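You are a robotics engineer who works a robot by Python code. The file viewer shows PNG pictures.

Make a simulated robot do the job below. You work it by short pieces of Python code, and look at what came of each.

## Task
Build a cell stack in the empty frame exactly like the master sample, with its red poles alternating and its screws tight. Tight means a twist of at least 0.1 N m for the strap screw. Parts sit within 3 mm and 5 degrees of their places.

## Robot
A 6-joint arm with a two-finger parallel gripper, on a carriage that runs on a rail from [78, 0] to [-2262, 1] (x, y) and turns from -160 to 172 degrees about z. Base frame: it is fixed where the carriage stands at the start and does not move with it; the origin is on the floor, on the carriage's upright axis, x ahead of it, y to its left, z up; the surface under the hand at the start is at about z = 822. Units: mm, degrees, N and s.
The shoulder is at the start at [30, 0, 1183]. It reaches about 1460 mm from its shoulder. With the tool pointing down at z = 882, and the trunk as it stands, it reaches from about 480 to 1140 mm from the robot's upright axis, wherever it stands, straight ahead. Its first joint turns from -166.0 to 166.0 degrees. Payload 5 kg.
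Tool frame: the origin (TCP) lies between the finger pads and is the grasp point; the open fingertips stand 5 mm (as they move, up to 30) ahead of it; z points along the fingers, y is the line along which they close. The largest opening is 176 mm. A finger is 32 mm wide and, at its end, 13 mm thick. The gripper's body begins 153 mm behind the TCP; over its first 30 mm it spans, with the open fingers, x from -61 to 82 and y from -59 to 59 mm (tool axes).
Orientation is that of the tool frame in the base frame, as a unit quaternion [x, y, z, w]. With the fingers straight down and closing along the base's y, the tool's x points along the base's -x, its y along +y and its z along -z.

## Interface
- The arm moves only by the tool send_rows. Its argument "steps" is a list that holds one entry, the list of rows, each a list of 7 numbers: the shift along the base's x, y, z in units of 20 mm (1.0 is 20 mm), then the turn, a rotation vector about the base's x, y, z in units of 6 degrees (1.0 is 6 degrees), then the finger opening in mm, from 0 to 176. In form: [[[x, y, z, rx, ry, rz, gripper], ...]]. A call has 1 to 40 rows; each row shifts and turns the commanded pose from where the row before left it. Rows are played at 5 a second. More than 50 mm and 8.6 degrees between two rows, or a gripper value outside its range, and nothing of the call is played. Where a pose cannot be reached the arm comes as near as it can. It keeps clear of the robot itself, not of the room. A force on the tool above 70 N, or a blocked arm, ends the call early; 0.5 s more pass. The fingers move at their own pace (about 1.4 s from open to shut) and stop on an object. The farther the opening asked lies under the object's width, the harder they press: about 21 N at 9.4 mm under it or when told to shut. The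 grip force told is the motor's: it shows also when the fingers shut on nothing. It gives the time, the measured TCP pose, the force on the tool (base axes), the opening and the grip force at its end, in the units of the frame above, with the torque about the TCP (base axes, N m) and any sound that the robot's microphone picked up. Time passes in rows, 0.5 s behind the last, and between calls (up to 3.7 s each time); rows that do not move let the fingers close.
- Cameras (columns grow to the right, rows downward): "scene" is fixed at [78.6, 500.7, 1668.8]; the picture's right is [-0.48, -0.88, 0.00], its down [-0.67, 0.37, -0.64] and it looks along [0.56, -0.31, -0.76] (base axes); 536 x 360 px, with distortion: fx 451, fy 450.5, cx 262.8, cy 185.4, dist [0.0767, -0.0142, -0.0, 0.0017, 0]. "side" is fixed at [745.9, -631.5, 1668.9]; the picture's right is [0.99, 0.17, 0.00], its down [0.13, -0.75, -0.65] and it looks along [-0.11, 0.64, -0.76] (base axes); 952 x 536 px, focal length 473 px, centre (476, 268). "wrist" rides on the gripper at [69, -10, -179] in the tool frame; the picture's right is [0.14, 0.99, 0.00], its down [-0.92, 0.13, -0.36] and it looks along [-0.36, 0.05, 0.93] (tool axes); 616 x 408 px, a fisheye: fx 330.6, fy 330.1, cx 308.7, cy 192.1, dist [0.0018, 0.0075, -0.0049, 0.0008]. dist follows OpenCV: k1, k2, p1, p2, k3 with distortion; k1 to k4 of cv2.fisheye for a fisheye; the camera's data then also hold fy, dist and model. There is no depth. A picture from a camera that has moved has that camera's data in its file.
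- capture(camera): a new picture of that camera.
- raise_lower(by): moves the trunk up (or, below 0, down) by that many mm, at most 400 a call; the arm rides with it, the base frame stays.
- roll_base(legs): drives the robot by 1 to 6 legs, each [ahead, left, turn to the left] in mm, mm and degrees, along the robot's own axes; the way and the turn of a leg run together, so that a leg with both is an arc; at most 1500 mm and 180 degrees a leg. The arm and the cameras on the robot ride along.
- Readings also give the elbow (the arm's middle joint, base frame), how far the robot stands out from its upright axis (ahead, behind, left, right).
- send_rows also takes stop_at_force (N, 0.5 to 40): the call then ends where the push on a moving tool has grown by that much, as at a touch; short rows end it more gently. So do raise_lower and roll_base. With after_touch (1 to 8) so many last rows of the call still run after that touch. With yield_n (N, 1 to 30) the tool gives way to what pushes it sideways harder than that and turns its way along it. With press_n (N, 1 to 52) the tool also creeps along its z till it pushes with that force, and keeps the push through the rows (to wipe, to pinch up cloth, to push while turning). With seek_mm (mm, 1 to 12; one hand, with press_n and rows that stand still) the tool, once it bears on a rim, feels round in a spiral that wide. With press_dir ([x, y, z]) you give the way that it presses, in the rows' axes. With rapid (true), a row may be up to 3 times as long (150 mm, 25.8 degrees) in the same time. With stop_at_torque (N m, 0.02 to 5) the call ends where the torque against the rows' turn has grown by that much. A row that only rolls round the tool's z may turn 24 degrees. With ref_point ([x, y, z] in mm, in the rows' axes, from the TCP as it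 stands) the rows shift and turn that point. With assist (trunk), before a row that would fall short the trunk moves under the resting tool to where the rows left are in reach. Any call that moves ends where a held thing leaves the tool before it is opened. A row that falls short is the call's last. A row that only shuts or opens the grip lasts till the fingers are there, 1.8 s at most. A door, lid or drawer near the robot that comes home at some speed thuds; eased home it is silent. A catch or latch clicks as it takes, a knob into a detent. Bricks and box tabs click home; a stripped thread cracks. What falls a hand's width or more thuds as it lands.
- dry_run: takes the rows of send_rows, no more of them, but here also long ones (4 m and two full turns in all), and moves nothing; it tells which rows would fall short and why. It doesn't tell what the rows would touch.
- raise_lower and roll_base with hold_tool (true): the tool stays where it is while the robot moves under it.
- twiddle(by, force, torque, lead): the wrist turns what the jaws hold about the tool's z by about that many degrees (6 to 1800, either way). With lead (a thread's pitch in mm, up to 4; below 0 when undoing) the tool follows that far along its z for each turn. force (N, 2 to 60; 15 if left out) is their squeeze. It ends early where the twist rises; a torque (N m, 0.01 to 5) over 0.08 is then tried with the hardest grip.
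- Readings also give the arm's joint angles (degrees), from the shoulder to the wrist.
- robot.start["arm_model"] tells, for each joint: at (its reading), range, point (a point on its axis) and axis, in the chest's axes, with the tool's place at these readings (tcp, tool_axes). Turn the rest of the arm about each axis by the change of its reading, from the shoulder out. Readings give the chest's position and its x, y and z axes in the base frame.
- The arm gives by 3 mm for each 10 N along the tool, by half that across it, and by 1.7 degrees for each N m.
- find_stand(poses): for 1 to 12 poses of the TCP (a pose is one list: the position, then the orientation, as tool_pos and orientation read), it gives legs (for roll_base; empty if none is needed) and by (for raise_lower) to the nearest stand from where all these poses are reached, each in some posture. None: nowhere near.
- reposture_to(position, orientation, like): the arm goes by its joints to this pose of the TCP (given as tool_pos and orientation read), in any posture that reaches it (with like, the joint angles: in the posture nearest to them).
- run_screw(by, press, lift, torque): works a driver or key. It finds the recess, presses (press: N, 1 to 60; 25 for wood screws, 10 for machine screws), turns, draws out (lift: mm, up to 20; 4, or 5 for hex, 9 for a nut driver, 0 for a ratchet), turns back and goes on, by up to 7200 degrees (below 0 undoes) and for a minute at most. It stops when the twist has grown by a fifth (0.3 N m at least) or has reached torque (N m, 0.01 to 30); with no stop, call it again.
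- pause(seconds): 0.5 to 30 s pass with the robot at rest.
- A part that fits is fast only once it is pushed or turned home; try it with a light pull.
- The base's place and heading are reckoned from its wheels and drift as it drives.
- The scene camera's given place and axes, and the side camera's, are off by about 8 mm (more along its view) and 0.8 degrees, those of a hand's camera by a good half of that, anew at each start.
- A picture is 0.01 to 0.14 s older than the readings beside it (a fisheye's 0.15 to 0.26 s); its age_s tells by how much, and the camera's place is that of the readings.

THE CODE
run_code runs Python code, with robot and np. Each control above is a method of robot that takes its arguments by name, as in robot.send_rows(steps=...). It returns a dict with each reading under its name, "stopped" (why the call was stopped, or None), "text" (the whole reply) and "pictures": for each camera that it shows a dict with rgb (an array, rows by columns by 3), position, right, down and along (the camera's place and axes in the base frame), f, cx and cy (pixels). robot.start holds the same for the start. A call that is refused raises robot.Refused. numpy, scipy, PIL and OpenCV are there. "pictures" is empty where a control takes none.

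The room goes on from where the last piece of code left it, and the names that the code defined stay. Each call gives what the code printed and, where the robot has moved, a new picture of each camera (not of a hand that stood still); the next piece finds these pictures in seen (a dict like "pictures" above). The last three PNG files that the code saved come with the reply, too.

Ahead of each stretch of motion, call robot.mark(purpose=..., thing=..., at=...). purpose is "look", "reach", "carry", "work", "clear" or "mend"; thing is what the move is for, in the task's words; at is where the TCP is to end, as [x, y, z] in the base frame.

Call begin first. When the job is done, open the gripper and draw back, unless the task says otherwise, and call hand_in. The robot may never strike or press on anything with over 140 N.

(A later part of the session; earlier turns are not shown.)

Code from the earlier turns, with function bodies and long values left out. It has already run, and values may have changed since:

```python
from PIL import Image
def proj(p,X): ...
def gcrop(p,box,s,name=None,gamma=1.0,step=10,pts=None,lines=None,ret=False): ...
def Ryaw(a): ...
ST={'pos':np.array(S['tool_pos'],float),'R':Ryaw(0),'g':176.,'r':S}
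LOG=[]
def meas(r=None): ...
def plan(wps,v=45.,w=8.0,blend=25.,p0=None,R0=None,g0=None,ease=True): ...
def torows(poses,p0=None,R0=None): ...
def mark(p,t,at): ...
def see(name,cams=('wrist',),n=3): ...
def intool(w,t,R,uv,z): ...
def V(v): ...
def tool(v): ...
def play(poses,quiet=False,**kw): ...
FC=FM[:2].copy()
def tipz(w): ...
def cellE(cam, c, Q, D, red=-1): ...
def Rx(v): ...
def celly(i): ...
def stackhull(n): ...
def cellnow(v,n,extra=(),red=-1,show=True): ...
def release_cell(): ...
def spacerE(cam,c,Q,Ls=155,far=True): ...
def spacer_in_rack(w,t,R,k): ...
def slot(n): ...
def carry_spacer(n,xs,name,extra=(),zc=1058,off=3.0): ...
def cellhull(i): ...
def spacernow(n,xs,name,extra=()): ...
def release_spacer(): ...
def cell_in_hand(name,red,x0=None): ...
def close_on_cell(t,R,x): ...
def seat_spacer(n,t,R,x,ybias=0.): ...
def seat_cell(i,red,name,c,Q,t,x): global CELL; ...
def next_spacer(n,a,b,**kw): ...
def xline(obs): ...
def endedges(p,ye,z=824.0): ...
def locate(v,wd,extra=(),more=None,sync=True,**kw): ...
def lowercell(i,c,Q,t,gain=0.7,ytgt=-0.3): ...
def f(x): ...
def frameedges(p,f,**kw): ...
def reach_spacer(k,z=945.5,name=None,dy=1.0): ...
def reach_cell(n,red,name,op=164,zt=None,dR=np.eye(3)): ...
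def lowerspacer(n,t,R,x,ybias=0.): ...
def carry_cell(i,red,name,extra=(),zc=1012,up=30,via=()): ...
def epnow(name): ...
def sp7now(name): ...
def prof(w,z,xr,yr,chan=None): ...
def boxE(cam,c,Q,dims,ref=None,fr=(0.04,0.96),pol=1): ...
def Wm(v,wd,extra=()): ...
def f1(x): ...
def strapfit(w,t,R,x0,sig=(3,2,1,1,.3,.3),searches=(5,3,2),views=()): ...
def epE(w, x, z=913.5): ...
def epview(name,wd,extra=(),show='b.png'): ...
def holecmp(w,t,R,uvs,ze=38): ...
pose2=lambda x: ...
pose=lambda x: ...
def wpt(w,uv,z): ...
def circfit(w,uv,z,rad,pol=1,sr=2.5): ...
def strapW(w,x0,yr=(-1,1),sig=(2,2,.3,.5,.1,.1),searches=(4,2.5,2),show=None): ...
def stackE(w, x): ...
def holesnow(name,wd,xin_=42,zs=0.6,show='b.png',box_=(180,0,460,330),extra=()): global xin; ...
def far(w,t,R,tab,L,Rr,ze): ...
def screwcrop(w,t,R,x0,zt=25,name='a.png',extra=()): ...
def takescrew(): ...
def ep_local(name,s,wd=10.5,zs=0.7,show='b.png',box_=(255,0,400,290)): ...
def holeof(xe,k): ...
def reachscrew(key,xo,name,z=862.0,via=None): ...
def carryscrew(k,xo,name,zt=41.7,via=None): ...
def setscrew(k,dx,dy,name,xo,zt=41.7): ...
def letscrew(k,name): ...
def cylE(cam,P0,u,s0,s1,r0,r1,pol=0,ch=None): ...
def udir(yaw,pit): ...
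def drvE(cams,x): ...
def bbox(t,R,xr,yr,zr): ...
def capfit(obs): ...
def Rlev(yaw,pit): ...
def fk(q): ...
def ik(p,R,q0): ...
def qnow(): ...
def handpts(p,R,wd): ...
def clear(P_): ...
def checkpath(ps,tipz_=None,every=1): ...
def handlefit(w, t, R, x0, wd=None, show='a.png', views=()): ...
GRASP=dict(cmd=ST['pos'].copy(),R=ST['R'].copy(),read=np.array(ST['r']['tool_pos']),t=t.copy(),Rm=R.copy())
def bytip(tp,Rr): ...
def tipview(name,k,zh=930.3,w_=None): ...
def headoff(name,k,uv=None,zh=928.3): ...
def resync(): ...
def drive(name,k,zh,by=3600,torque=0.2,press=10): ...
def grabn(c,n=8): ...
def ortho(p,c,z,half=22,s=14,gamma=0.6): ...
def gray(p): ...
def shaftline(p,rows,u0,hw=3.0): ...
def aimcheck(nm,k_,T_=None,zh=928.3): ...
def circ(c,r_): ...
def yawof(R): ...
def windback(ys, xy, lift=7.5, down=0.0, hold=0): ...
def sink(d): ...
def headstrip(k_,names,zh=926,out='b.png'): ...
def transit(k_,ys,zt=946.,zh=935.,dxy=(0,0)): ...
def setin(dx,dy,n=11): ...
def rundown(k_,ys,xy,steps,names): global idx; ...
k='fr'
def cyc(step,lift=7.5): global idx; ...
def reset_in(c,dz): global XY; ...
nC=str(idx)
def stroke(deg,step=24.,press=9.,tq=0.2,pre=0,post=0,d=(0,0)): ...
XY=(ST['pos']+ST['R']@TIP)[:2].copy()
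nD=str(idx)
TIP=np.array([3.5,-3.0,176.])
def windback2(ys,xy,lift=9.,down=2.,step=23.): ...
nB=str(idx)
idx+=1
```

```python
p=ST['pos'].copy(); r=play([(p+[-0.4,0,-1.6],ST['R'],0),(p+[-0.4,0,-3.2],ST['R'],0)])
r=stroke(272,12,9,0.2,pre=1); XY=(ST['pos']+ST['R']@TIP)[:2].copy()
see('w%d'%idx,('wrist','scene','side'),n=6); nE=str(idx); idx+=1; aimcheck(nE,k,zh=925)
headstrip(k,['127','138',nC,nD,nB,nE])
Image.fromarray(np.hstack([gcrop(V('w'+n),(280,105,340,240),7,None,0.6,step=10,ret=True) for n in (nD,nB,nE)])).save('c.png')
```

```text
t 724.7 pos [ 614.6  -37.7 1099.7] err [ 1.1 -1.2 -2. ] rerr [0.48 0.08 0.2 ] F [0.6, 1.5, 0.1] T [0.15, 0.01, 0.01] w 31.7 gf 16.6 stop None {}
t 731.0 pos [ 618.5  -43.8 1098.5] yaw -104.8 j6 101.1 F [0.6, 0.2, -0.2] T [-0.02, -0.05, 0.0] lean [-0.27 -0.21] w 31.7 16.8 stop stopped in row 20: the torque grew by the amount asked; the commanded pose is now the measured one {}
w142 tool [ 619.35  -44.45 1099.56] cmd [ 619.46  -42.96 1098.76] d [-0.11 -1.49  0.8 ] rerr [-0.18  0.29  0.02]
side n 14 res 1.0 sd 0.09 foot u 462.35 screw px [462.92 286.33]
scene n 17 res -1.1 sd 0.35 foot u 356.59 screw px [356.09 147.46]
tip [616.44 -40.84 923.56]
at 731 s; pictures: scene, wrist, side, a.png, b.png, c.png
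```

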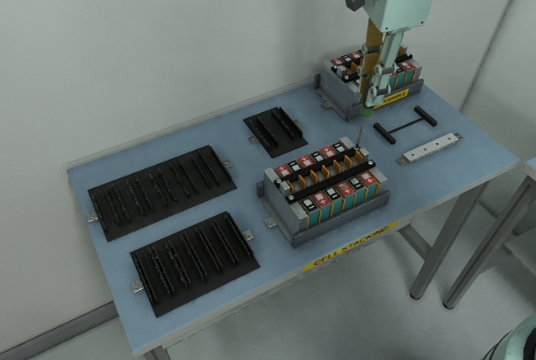

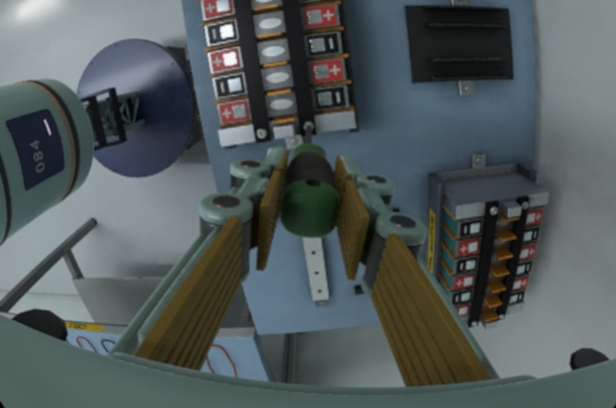

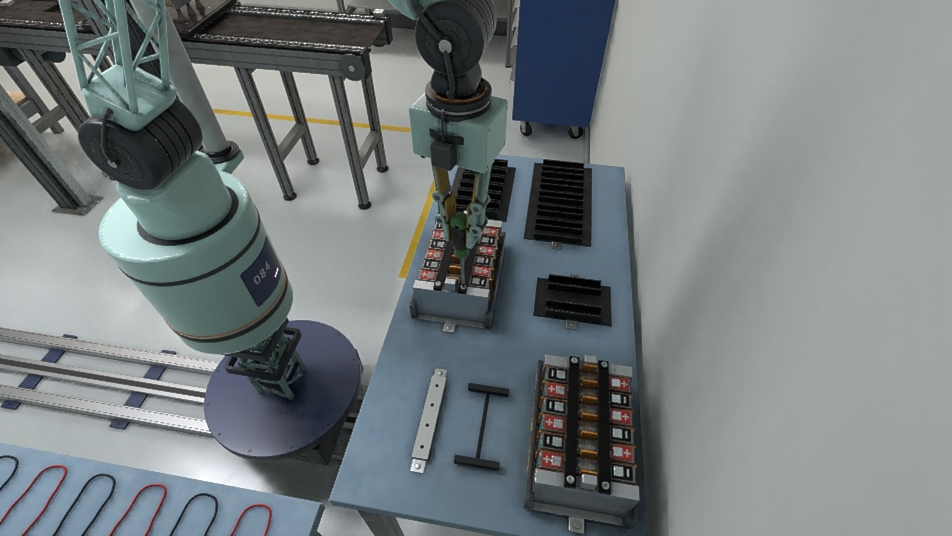

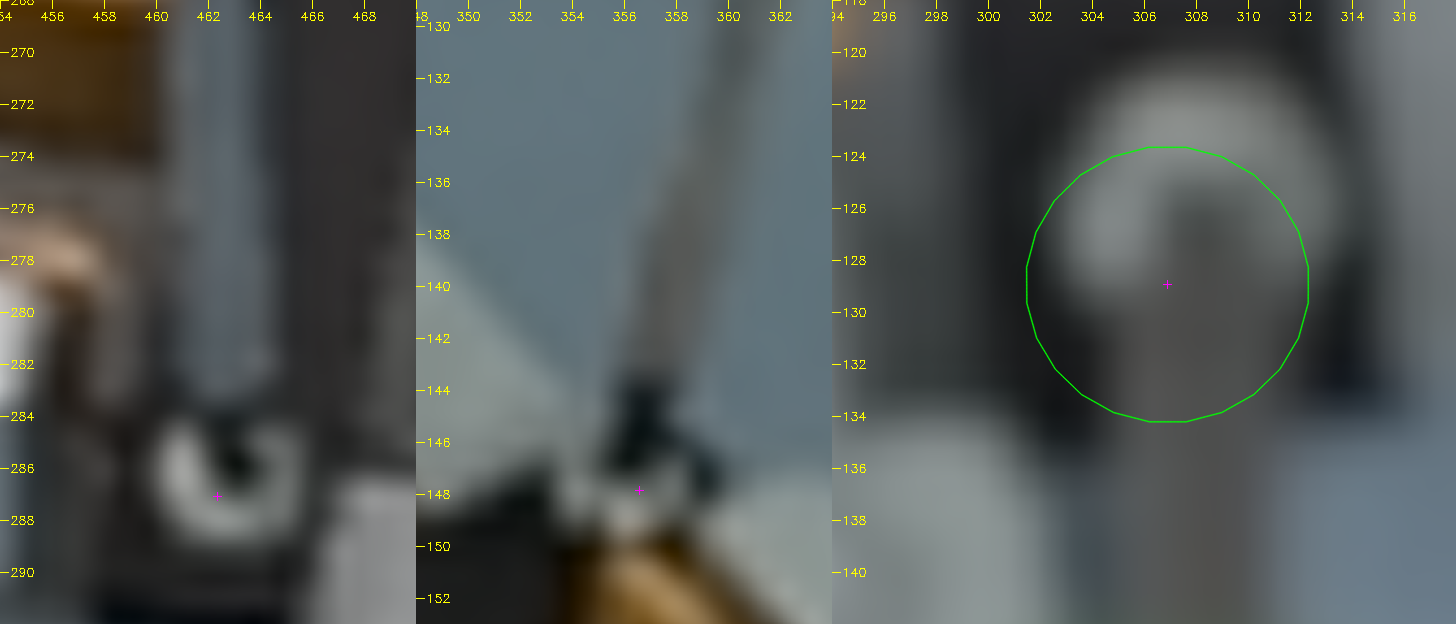

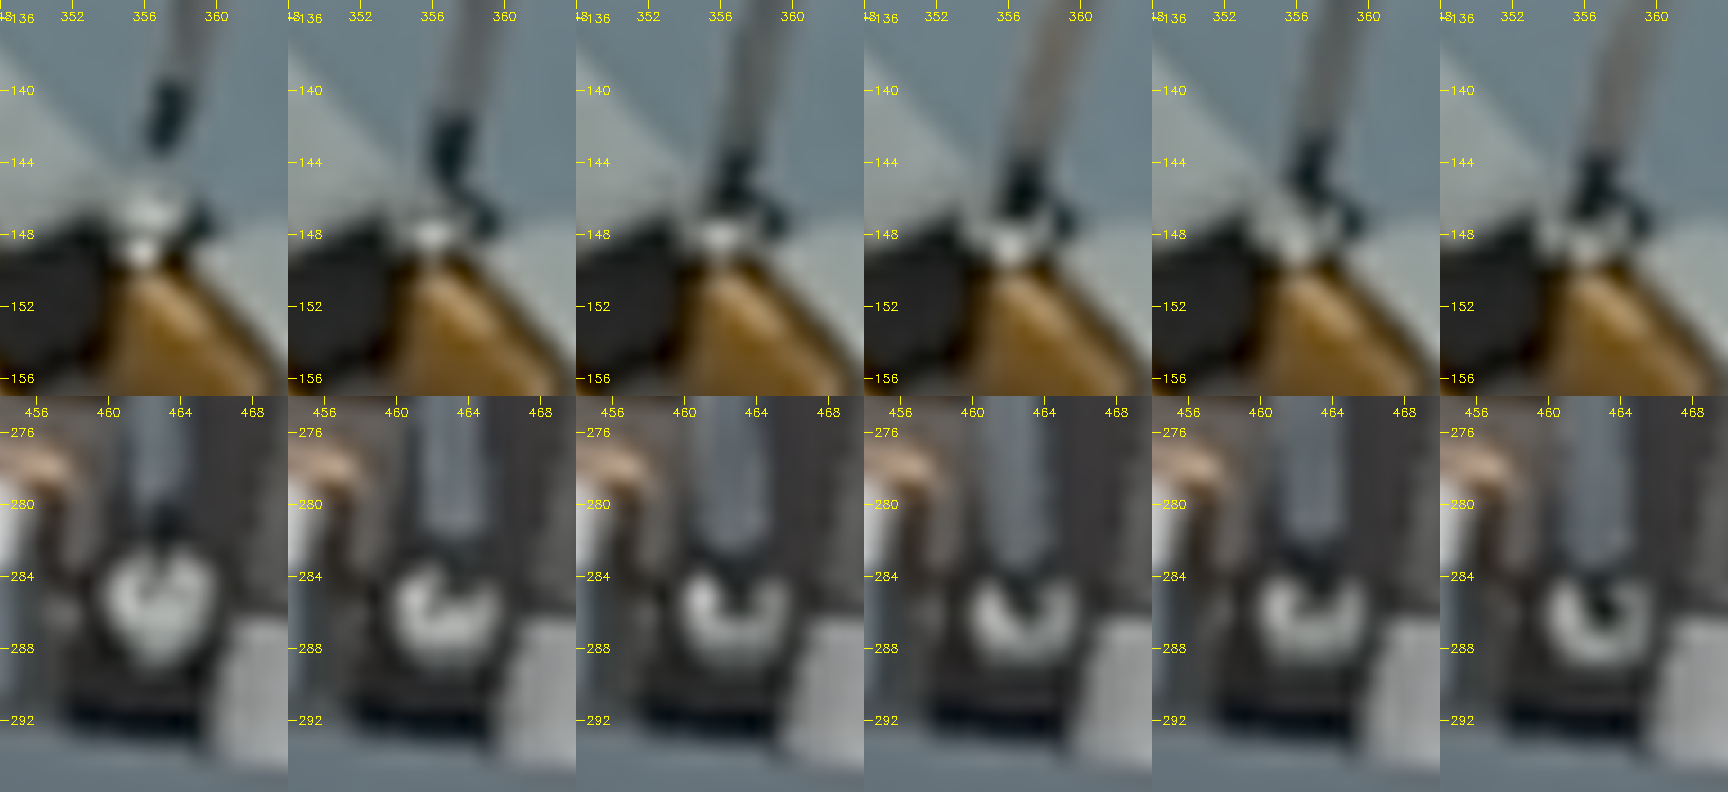

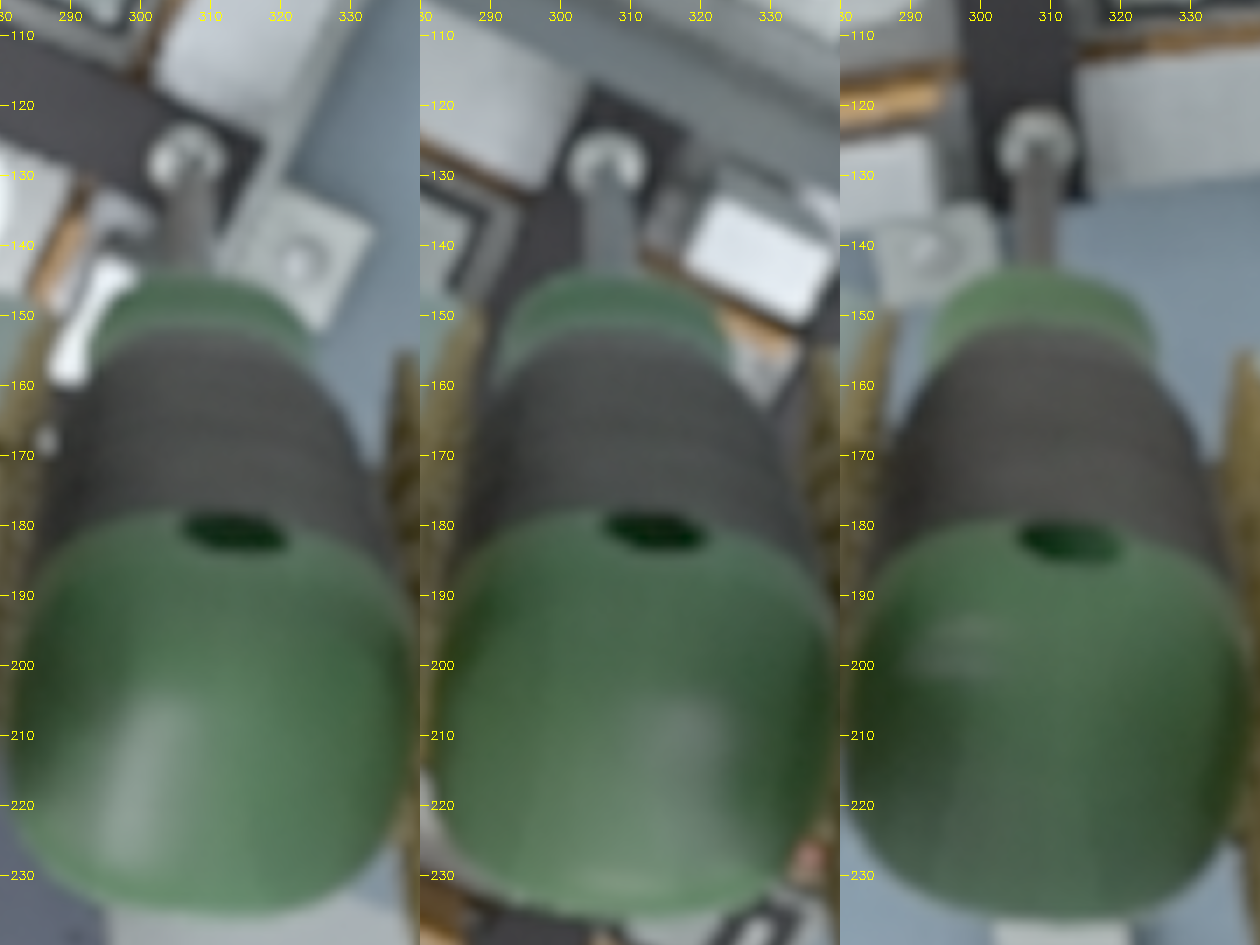

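```python
w=V('w'+nE); t,R=tool('w'+nE); print('head in tool',intool(w,t,R,[308.2,126.3],174.0))
TIP=np.array([6.5,-1.7,175.7]); resync()
Rg=Rlev(3.45,6.7); G=GRASP['cmd'].copy()
Rb=Rlev(-4,68); Ra=Rlev(3,27)
wps=[(ST['pos']+[0,0,30],None,0,14),(bytip([585,-80,968],Rb),Rb,0),(bytip([530,-128,910],Ra),Ra,0),(G+[0,0,32],Rg,0,30),(G+[0,0,7],Rg,0,12)]
ps=plan(wps,45,7,20)
print(len(ps)); checkpath(ps,176,1)
for p_,R_,g_ in ps: print((p_+R_@TIP).round(0),end=' ')
print(robot.dry_run(steps=[torows(ps)])['text'][:400])
```

```text
head in tool [  6.66886013  -1.97312522 174.        ]
19
0 [ 619.  -43. 1107.] q [  4.  20. 122.  -0.  39. 101.] dq 1 hand [256. 483. 138. 268.] body [437. 567.] wrist [564. 657.]  drv [111. 449.   0. 162.]
1 [ 619.  -44. 1120.] q [  4.  19. 121.  -0.  40. 101.] dq 2 hand [270. 490. 152. 280.] body [450. 577.] wrist [578. 668.]  drv [124. 451.   6. 170.]
2 [ 615.  -55. 1129.] q [  6.  18. 121.   3.  41.  95.] dq 6 hand [278. 485. 161. 284.] body [458. 571.] wrist [584. 660.]  drv [133. 449.  15. 173.]
3 [ 605.  -85. 1129.] q [ 13.  18. 121.  12.  42.  78.] dq 16 hand [276. 458. 162. 274.] body [451. 535.] wrist [574. 620.]  drv [135. 437.  17. 166.]
4 [ 594. -115. 1129.] q [ 20.  19. 121.  20.  45.  63.] dq 15 hand [275. 432. 169. 267.] body [441. 501.] wrist [561. 584.]  drv [138. 424.  25. 162.]
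5 [ 584. -145. 1127.] q [ 26.  21. 120.  25.  50.  51.] dq 13 hand [273. 407. 177. 262.] body [428. 468.] wrist [545. 551.]  drv [142. 412.  36. 158.]
6 [ 576. -169. 1110.] q [ 31.  25. 119.  30.  54.  41.] dq 10 hand [255. 378. 174. 243.] body [397. 423.] wrist [510. 505.]  drv [133. 396.  36. 147.]
7 [ 569. -192. 1086.] q [ 35.  29. 117.  33.  59.  33.] dq 8 hand [231. 347. 168. 219.] body [357. 374.] wrist [465. 455.]  drv [120. 373.  37. 134.]
8 [ 562. -214. 1062.] q [ 39.  34. 115.  34.  64.  27.] dq 6 hand [207. 316. 168. 195.] body [317. 326.] wrist [418. 405.]  drv [109. 347.  43. 123.]
9 [ 556. -237. 1038.] q [ 42.  40. 111.  35.  70.  23.] dq 6 hand [184. 278. 173. 172.] body [275. 278.] wrist [372. 355.]  drv [ 99. 321.  51. 113.]
10 [ 549. -259. 1014.] q [ 45.  46. 108.  35.  76.  19.] dq 6 hand [162. 232. 182. 150.] body [232. 232.] wrist [328. 301.]  drv [ 92. 295.  60. 105.]
11 [ 542. -281.  990.] q [ 47.  51. 103.  35.  82.  16.] dq 6 hand [140. 188. 195. 128.] body [189. 188.] wrist [288. 245.]  drv [ 85. 269.  71.  99.]
12 [ 536. -292.  963.] q [ 49.  56. 100.  35.  86.  14.] dq 5 hand [115. 147. 201. 103.] body [147. 147.] wrist [251. 190.]  drv [ 74. 250.  75.  92.]
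13 [ 530. -299.  935.] q [50. 61. 98. 35. 89. 13.] dq 5 hand [ 89. 107. 206.  77.] body [105. 107.] wrist [217. 135.]  drv [ 60. 235.  76.  84.]
14 [ 524. -305.  907.] q [51. 66. 94. 35. 93. 11.] dq 5 hand [ 63.  69. 214.  53.] body [65. 69.] wrist [188.  80.]  drv [ 47. 222.  78.  79.]
15 [ 519. -312.  878.] q [52. 71. 91. 35. 97. 10.] dq 5 hand [ 32.  29. 221.  32.] body [32. 29.] wrist [168.  23.]  drv [ 34. 210.  82.  77.]
16 [ 517. -314.  863.] q [52. 72. 90. 35. 98. 10.] dq 2 hand [ 22.  16. 223.  23.] body [27. 16.] wrist [161.   2.]  drv [ 22. 206.  83.  73.]
17 [ 517. -314.  851.] q [52. 73. 89. 35. 98. 10.] dq 1 hand [ 10.  15. 223.  18.] body [24. 15.] wrist [156. -10.]  drv [ 10. 205.  83.  70.]
18 [ 517. -314.  847.] q [52. 74. 89. 35. 98. 10.] dq 0 hand [  6.  15. 223.  16.] body [23. 15.] wrist [154. -13.]  drv [  6. 205.  83.  70.]
elbow [ 424. -500. 1321.] wrist [ 537. -644.  886.]
[618. -37. 931.] [618. -38. 944.] [615. -42. 954.] [607. -53. 956.] [598. -65. 960.] [588. -77. 965.] [579. -83. 957.] [570. -88. 944.] [561. -94. 933.] [ 552. -102.  924.] [ 542. -112.  917.] [ 533. -124.  911.] [ 525. -128.  900.] [ 519. -130.  886.] [ 513. -133.  873.] [ 507. -138.  861.] [ 505. -139.  849.] [ 505. -139.  837.] [ 505. -139.  833.] every row is in reach
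at 731 s; pictures: scene, wrist, side
```

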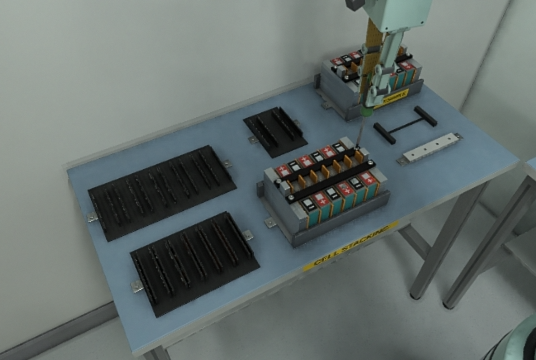

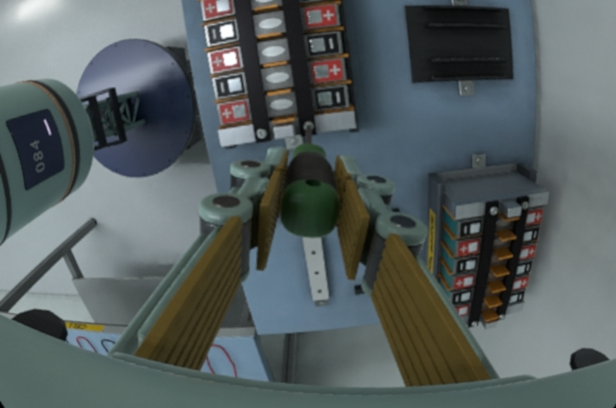

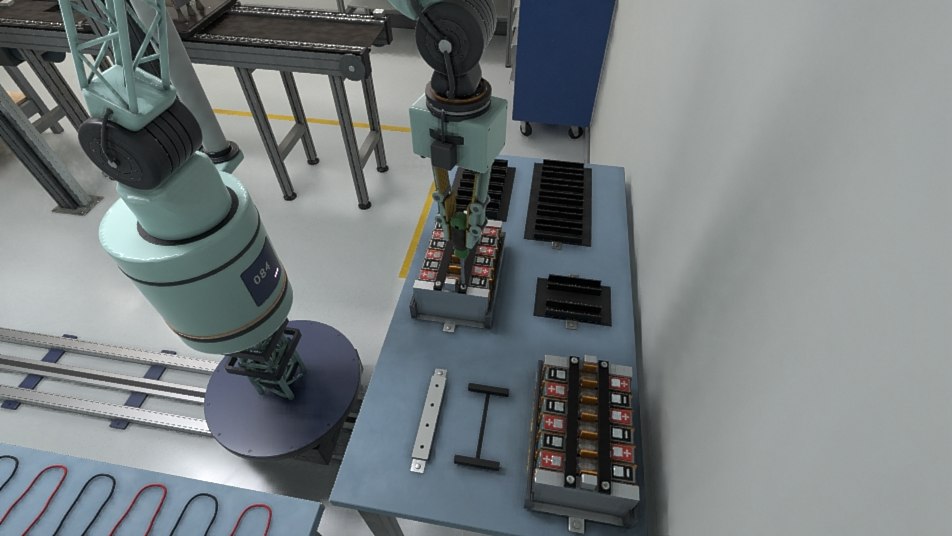

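```python
checkpath(ps[:-1]+[(GRASP['cmd'],GRASP['R'],0)],178,30)
checkpath(ps[:-1]+[(G,Rg,0)],176,30)
for l in LOG:
    if '516.1, -315.2' in l: print(l.replace('\n',' | ')[:420])
```

```text
0 [ 619.  -43. 1107.] q [  4.  20. 122.  -0.  39. 101.] dq 1 hand [256. 483. 138. 268.] body [437. 567.] wrist [564. 657.]  drv [109. 448.   0. 160.]
18 [ 517. -314.  840.] q [52. 75. 88. 35. 99. 10.] dq 2 hand [  0.  15. 224.  16.] body [22. 15.] wrist [150. -30.]  drv [  6. 205.  81.  69.]
elbow [ 426. -503. 1303.] wrist [ 537. -645.  866.]
0 [ 619.  -43. 1107.] q [  4.  20. 122.  -0.  39. 101.] dq 1 hand [256. 483. 138. 268.] body [437. 567.] wrist [564. 657.]  drv [111. 449.   0. 162.]
18 [ 517. -314.  840.] q [52. 74. 88. 35. 97. 10.] dq 1 hand [  0.  15. 223.  16.] body [23. 15.] wrist [152. -20.]  drv [  0. 205.  83.  69.]
elbow [ 425. -501. 1315.] wrist [ 537. -644.  879.]
clock: 342.7 | tool_pos: [516.1, -315.2, 839.3] | orientation: [0.5, 0.536, 0.465, -0.496] | force: [-0.6, -0.3, 0.5] | mean force: [-0.19, -0.65, 0.09] | torque: [0.01, 0.01, 0.01] | width: 33.3 | gripper_force: 20.1 | joint angles: [51.8, 75.6, 0.0, 87.1, 34.9, 99.9, 9.7] | elbow: [426.7, -505.1, 1299.4] | joints allow a turn about the tool's z of: [160.0, -180.0] | trunk travel left (down, up): [-150.0, 200.0] | r
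at 731 s; pictures: none, as the robot has not moved
```

```python
mark('carry','screwdriver',G)
r=play(ps+[ps[-1]]*2); print(r['joint angles'])
w,t,R=see('w%d'%idx,('wrist','scene','side'),n=4); nF=str(idx); idx+=1
print('tip',(t+R@TIP).round(1))
gcrop(V('side'+nF),(330,250,530,536),4,'a.png',0.7,step=20)
```

```text
t 735.4 pos [ 518.4 -313.6  847.3] err [1.1 0.1 0.5] rerr [-0.12 -0.1  -0.17] F [-0.7, -0.4, -0.4] T [-0.06, 0.03, 0.04] w 31.7 gf 16.4 stop None {}
[51.7, 73.7, 0.0, 88.7, 34.9, 97.5, 10.0]
w143 tool [ 519.56 -315.64  846.48] cmd [ 517.3 -313.7  846.8] d [ 2.26 -1.94 -0.32] rerr [-0.21 -0.16  0.06]
tip [ 507.2 -140.9  831.8]
at 735 s; pictures: scene, wrist, side, a.png
```

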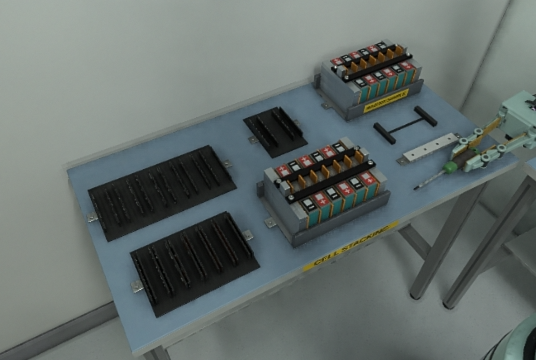

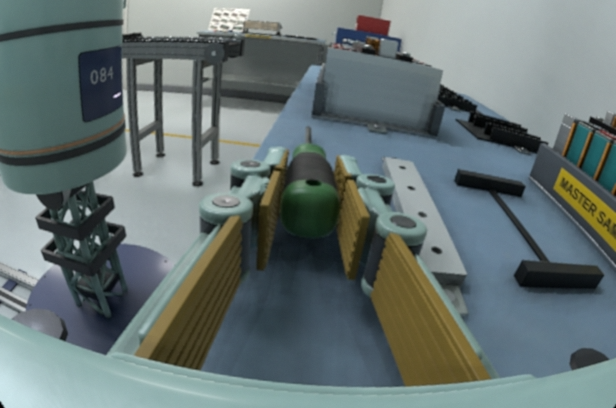

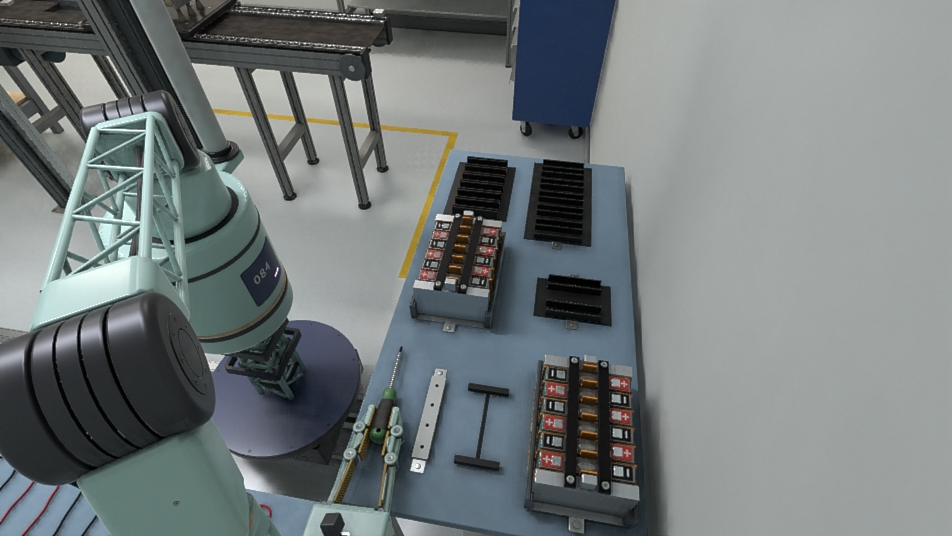

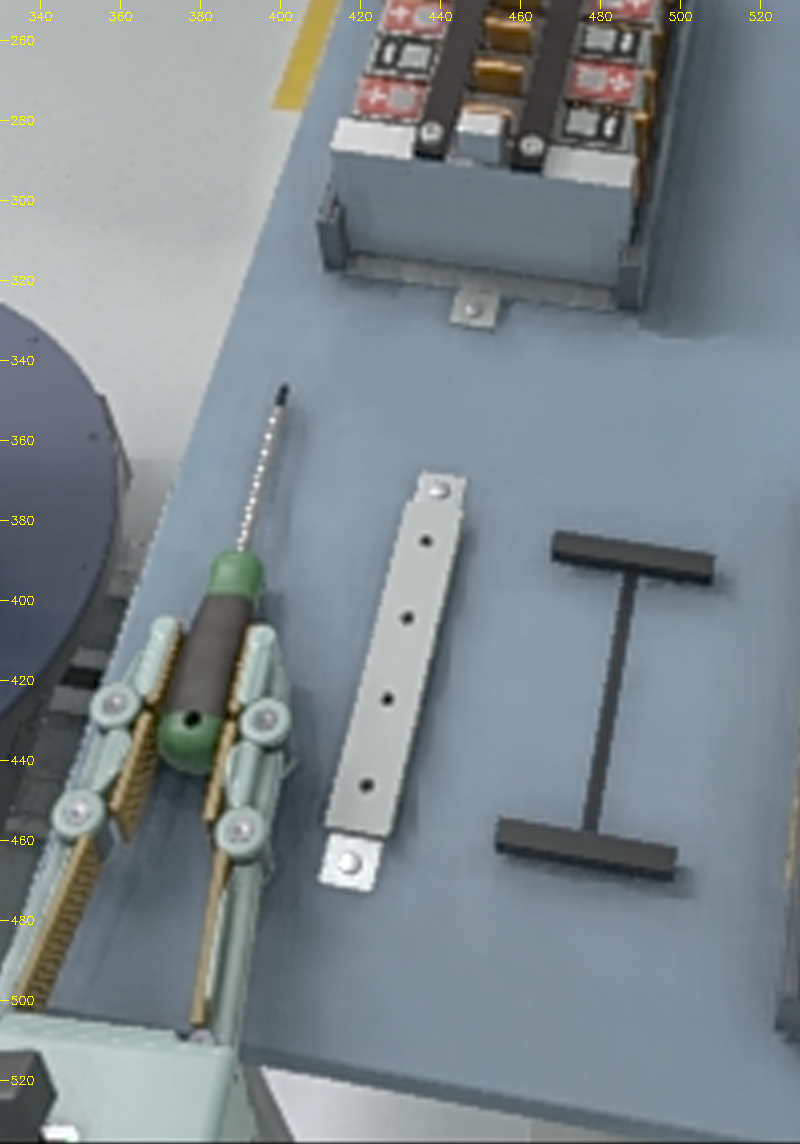

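```python
p=ST['pos'].copy()
r=play([(p-[0,0,1.25*i],Rg,0) for i in range(1,8)],stop_at_force=2.5)
w,t,R=see('w%d'%idx,('wrist','scene','side'),n=4); nG=str(idx); idx+=1
print('tip',(t+R@TIP).round(1),'grasp t',GRASP['t'].round(1))
gcrop(V('scene'+nG),(400,100,536,210),7,'a.png',0.7,step=20)
```

```text
t 737.4 pos [ 518.4 -315.3  839.4] err [ 1.1 -1.6 -1. ] rerr [-0.07 -0.02  0.11] F [-0.2, 0.1, 0.0] T [0.04, 0.02, 0.05] w 31.7 gf 16.2 stop stopped in row 7: the force on the tool changed by as much as was asked; the commanded pose now lies on the row's line, as far along as the tool got {}
w144 tool [ 518.8  -315.84  840.64] cmd [ 517.3 -313.7  840.4] d [ 1.5  -2.14  0.24] rerr [-0.08 -0.01  0.1 ]
tip [ 506.3 -141.   826.3] grasp t [ 517.9 -315.4  838.5]
at 737 s; pictures: scene, wrist, side, a.png
```

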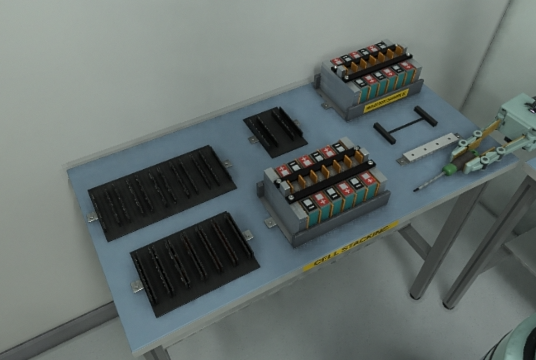

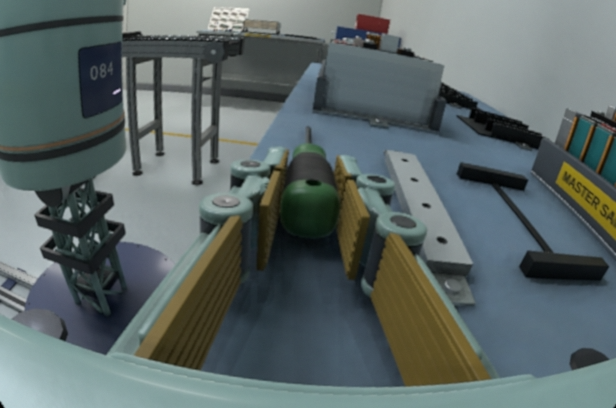

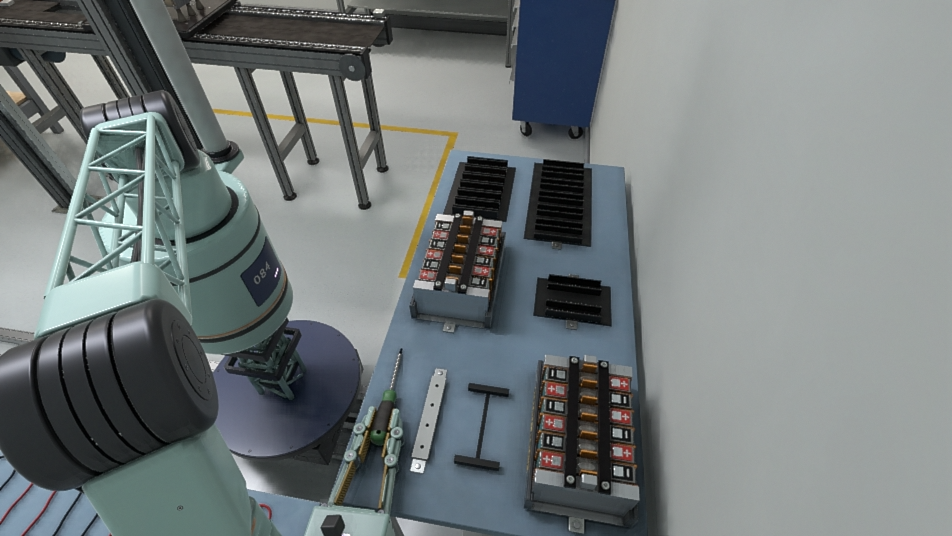

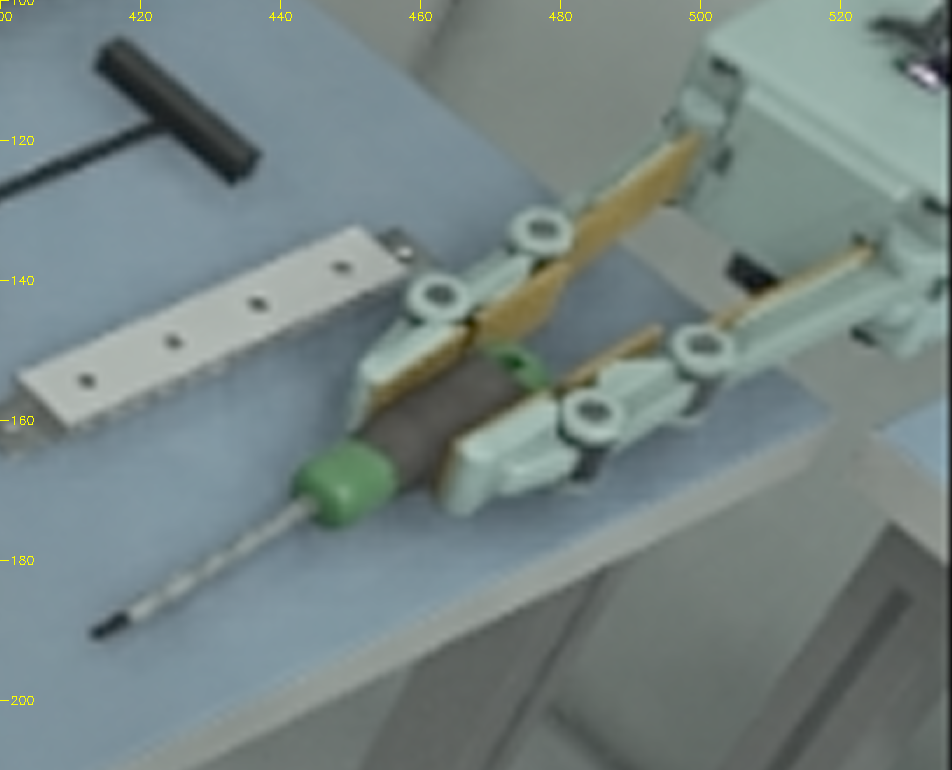

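```python
mark('clear','screwdriver',ST['pos']+[20,0,190])
p=ST['pos'].copy()
r=play([(p,Rg,46)]*4)
w,t,R=see('w%d'%idx,('wrist','scene','side'),n=3); nH=str(idx); idx+=1
Image.fromarray(np.hstack([gcrop(V('w'+n),(240,105,380,260),5,None,0.6,step=20,ret=True) for n in (nG,nH)])).save('c.png')
```

```text
t 738.5 pos [ 518.4 -315.4  839.4] err [ 1.1 -1.7 -1. ] rerr [-0.07 -0.02  0.11] F [-0.1, 0.3, 0.3] T [0.01, -0.05, -0.03] w 46.1 gf 0.1 stop None {}
w145 tool [ 518.8  -315.85  840.73] cmd [ 517.3 -313.7  840.4] d [ 1.5  -2.15  0.33] rerr [-0.09 -0.01  0.1 ]
at 739 s; pictures: scene, wrist, side, c.png
```

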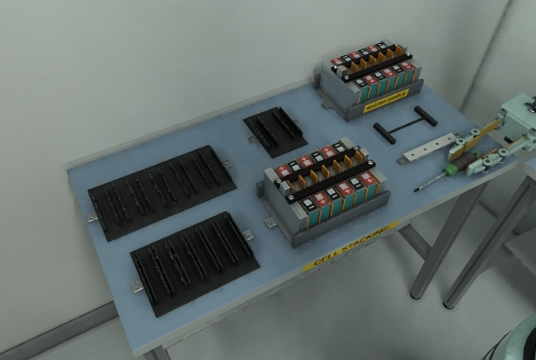

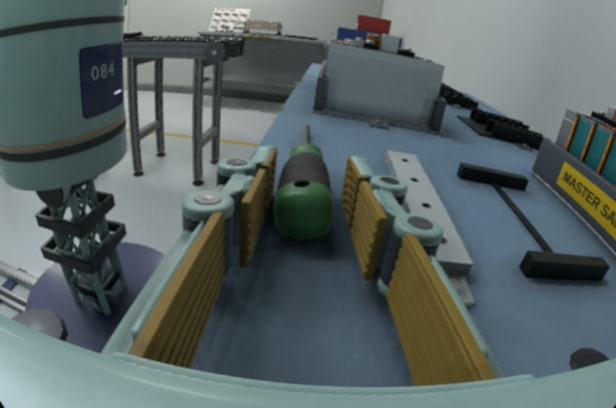

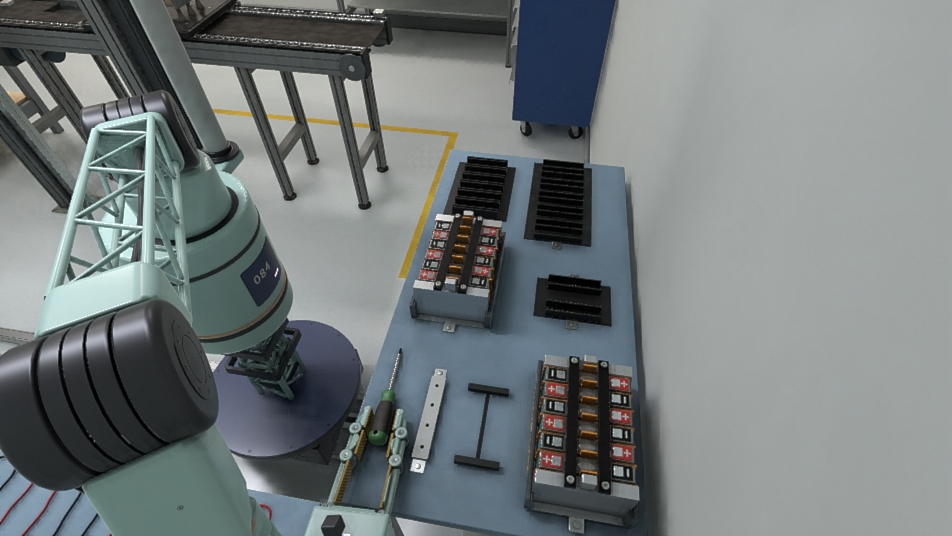

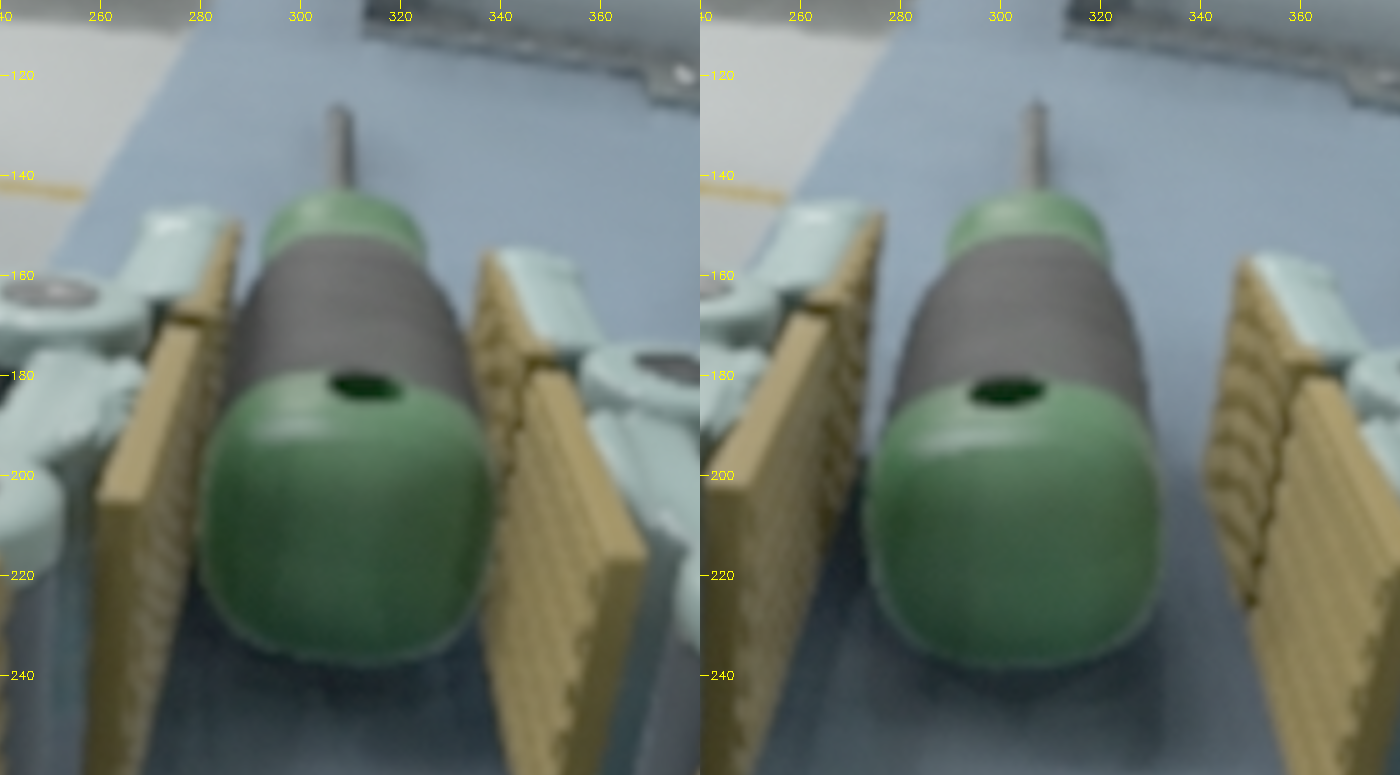

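```python
w,t,R=see('w%d'%idx,('wrist','scene','side'),n=3); nI=str(idx); idx+=1
Image.fromarray(np.hstack([gcrop(V('w'+n),(240,105,380,260),5,None,0.6,step=20,ret=True) for n in (nH,nI)])).save('c.png')
p=ST['pos'].copy(); Re=Rlev(3.45,30)
wps=[(p+[0,0,45],Rg,46,16),(p+[15,25,215],Re,70,40)]
ps=plan(wps,45,7,15); checkpath(ps,None,1); print(robot.dry_run(steps=[torows(ps)])['text'][:200])
```

```text
w146 tool [ 518.8  -315.85  840.73] cmd [ 517.3 -313.7  840.4] d [ 1.5  -2.15  0.33] rerr [-0.09 -0.01  0.1 ]
0 [ 517. -314.  848.] q [52. 74. 89. 35. 98. 10.] dq 1 hand [  8.  15. 223.  11.] body [24. 15.] wrist [155. -12.] 
1 [ 517. -314.  863.] q [52. 72. 90. 35. 98. 10.] dq 1 hand [ 22.  16. 223.  18.] body [27. 16.] wrist [161.   2.] 
2 [ 517. -314.  877.] q [52. 71. 90. 35. 98. 10.] dq 1 hand [ 30.  24. 223.  28.] body [30. 24.] wrist [167.  15.] 
3 [ 519. -311.  901.] q [52. 68. 92. 35. 97. 11.] dq 3 hand [ 50.  51. 229.  49.] body [50. 51.] wrist [180.  50.] 
4 [ 522. -306.  936.] q [51. 63. 96. 35. 94. 12.] dq 5 hand [ 95.  94. 223.  83.] body [95. 94.] wrist [209. 112.] 
5 [ 525. -301.  972.] q [50. 58. 99. 34. 91. 14.] dq 5 hand [129. 139. 221. 117.] body [143. 139.] wrist [248. 173.] 
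6 [ 528. -296. 1007.] q [ 49.  53. 101.  34.  88.  16.] dq 5 hand [164. 186. 224. 152.] body [192. 186.] wrist [291. 234.] 
7 [ 531. -291. 1043.] q [ 48.  48. 103.  33.  86.  18.] dq 5 hand [198. 235. 233. 186.] body [241. 235.] wrist [338. 293.] 
8 [ 532. -289. 1055.] q [ 48.  46. 103.  33.  85.  19.] dq 2 hand [210. 252. 237. 198.] body [258. 252.] wrist [355. 314.] 
elbow [ 363. -370. 1604.] wrist [ 550. -577. 1222.]
every row is in reach
at 739 s; pictures: scene, wrist, side, c.png
```

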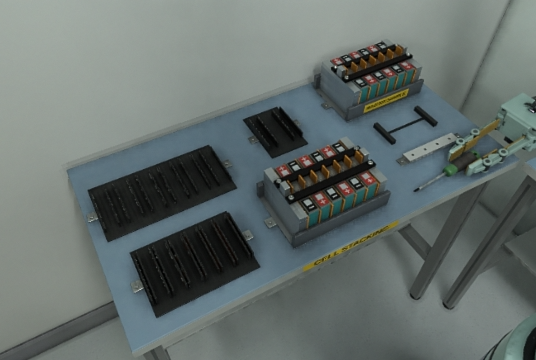

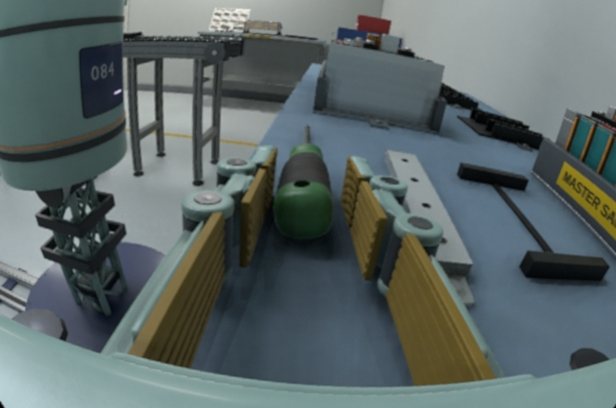

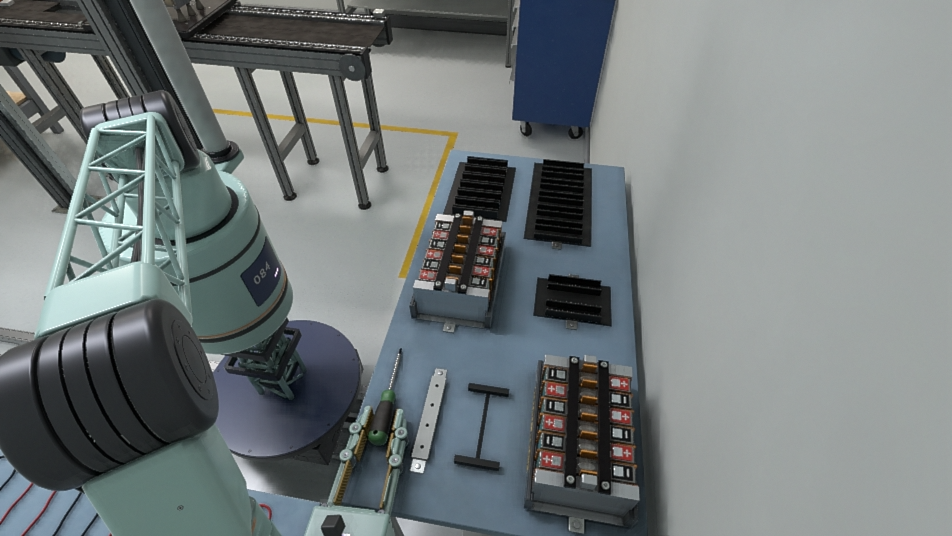

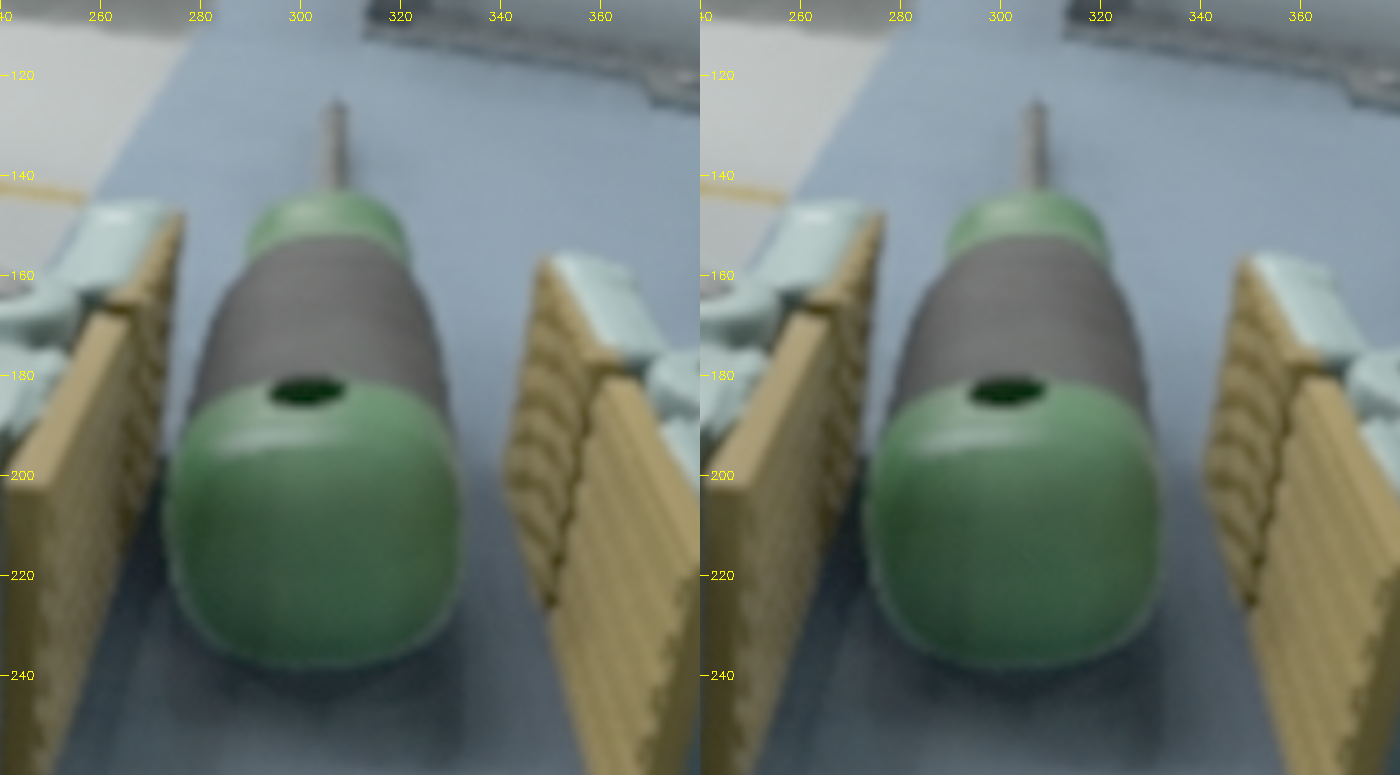

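```python
mark('clear','screwdriver',ps[-1][0])
r=play(ps+[ps[-1]]*2)
w,t,R=see('w%d'%idx,('wrist','scene','side'),n=8); nJ=str(idx); idx+=1
sd,sc=V('side'+nJ),V('scene'+nJ)
Image.fromarray(np.hstack([gcrop(sd,(400,195,520,345),6,None,0.7,step=20,ret=True),gcrop(sd,(515,345,665,532.5),4.8,None,0.7,step=20,ret=True)])).save('a.png')
Image.fromarray(np.hstack([gcrop(sc,(250,125,400,255),6,None,0.7,step=20,ret=True),gcrop(sc,(305,25,435,138),780/113,None,0.7,step=20,ret=True)[:780]])).save('b.png')
q=proj(w,np.r_[FC,915]); gcrop(w,(int(q[0])-80,int(q[1])-60,int(q[0])+80,int(q[1])+80),7,'c.png',0.7,step=20)
```

```text
t 740.9 pos [ 534.9 -288.4 1054.8] err [ 2.6  0.3 -0.6] rerr [-0.16  0.11  0.08] F [0.8, 1.2, 1.8] T [-0.05, -0.04, -0.03] w 70.0 gf 0.1 stop None {}
w147 tool [ 534.77 -289.85 1055.24] cmd [ 532.3 -288.7 1055.4] d [ 2.47 -1.15 -0.16] rerr [-0.22  0.08  0.12]
at 741 s; pictures: scene, wrist, side, a.png, b.png, c.png
```

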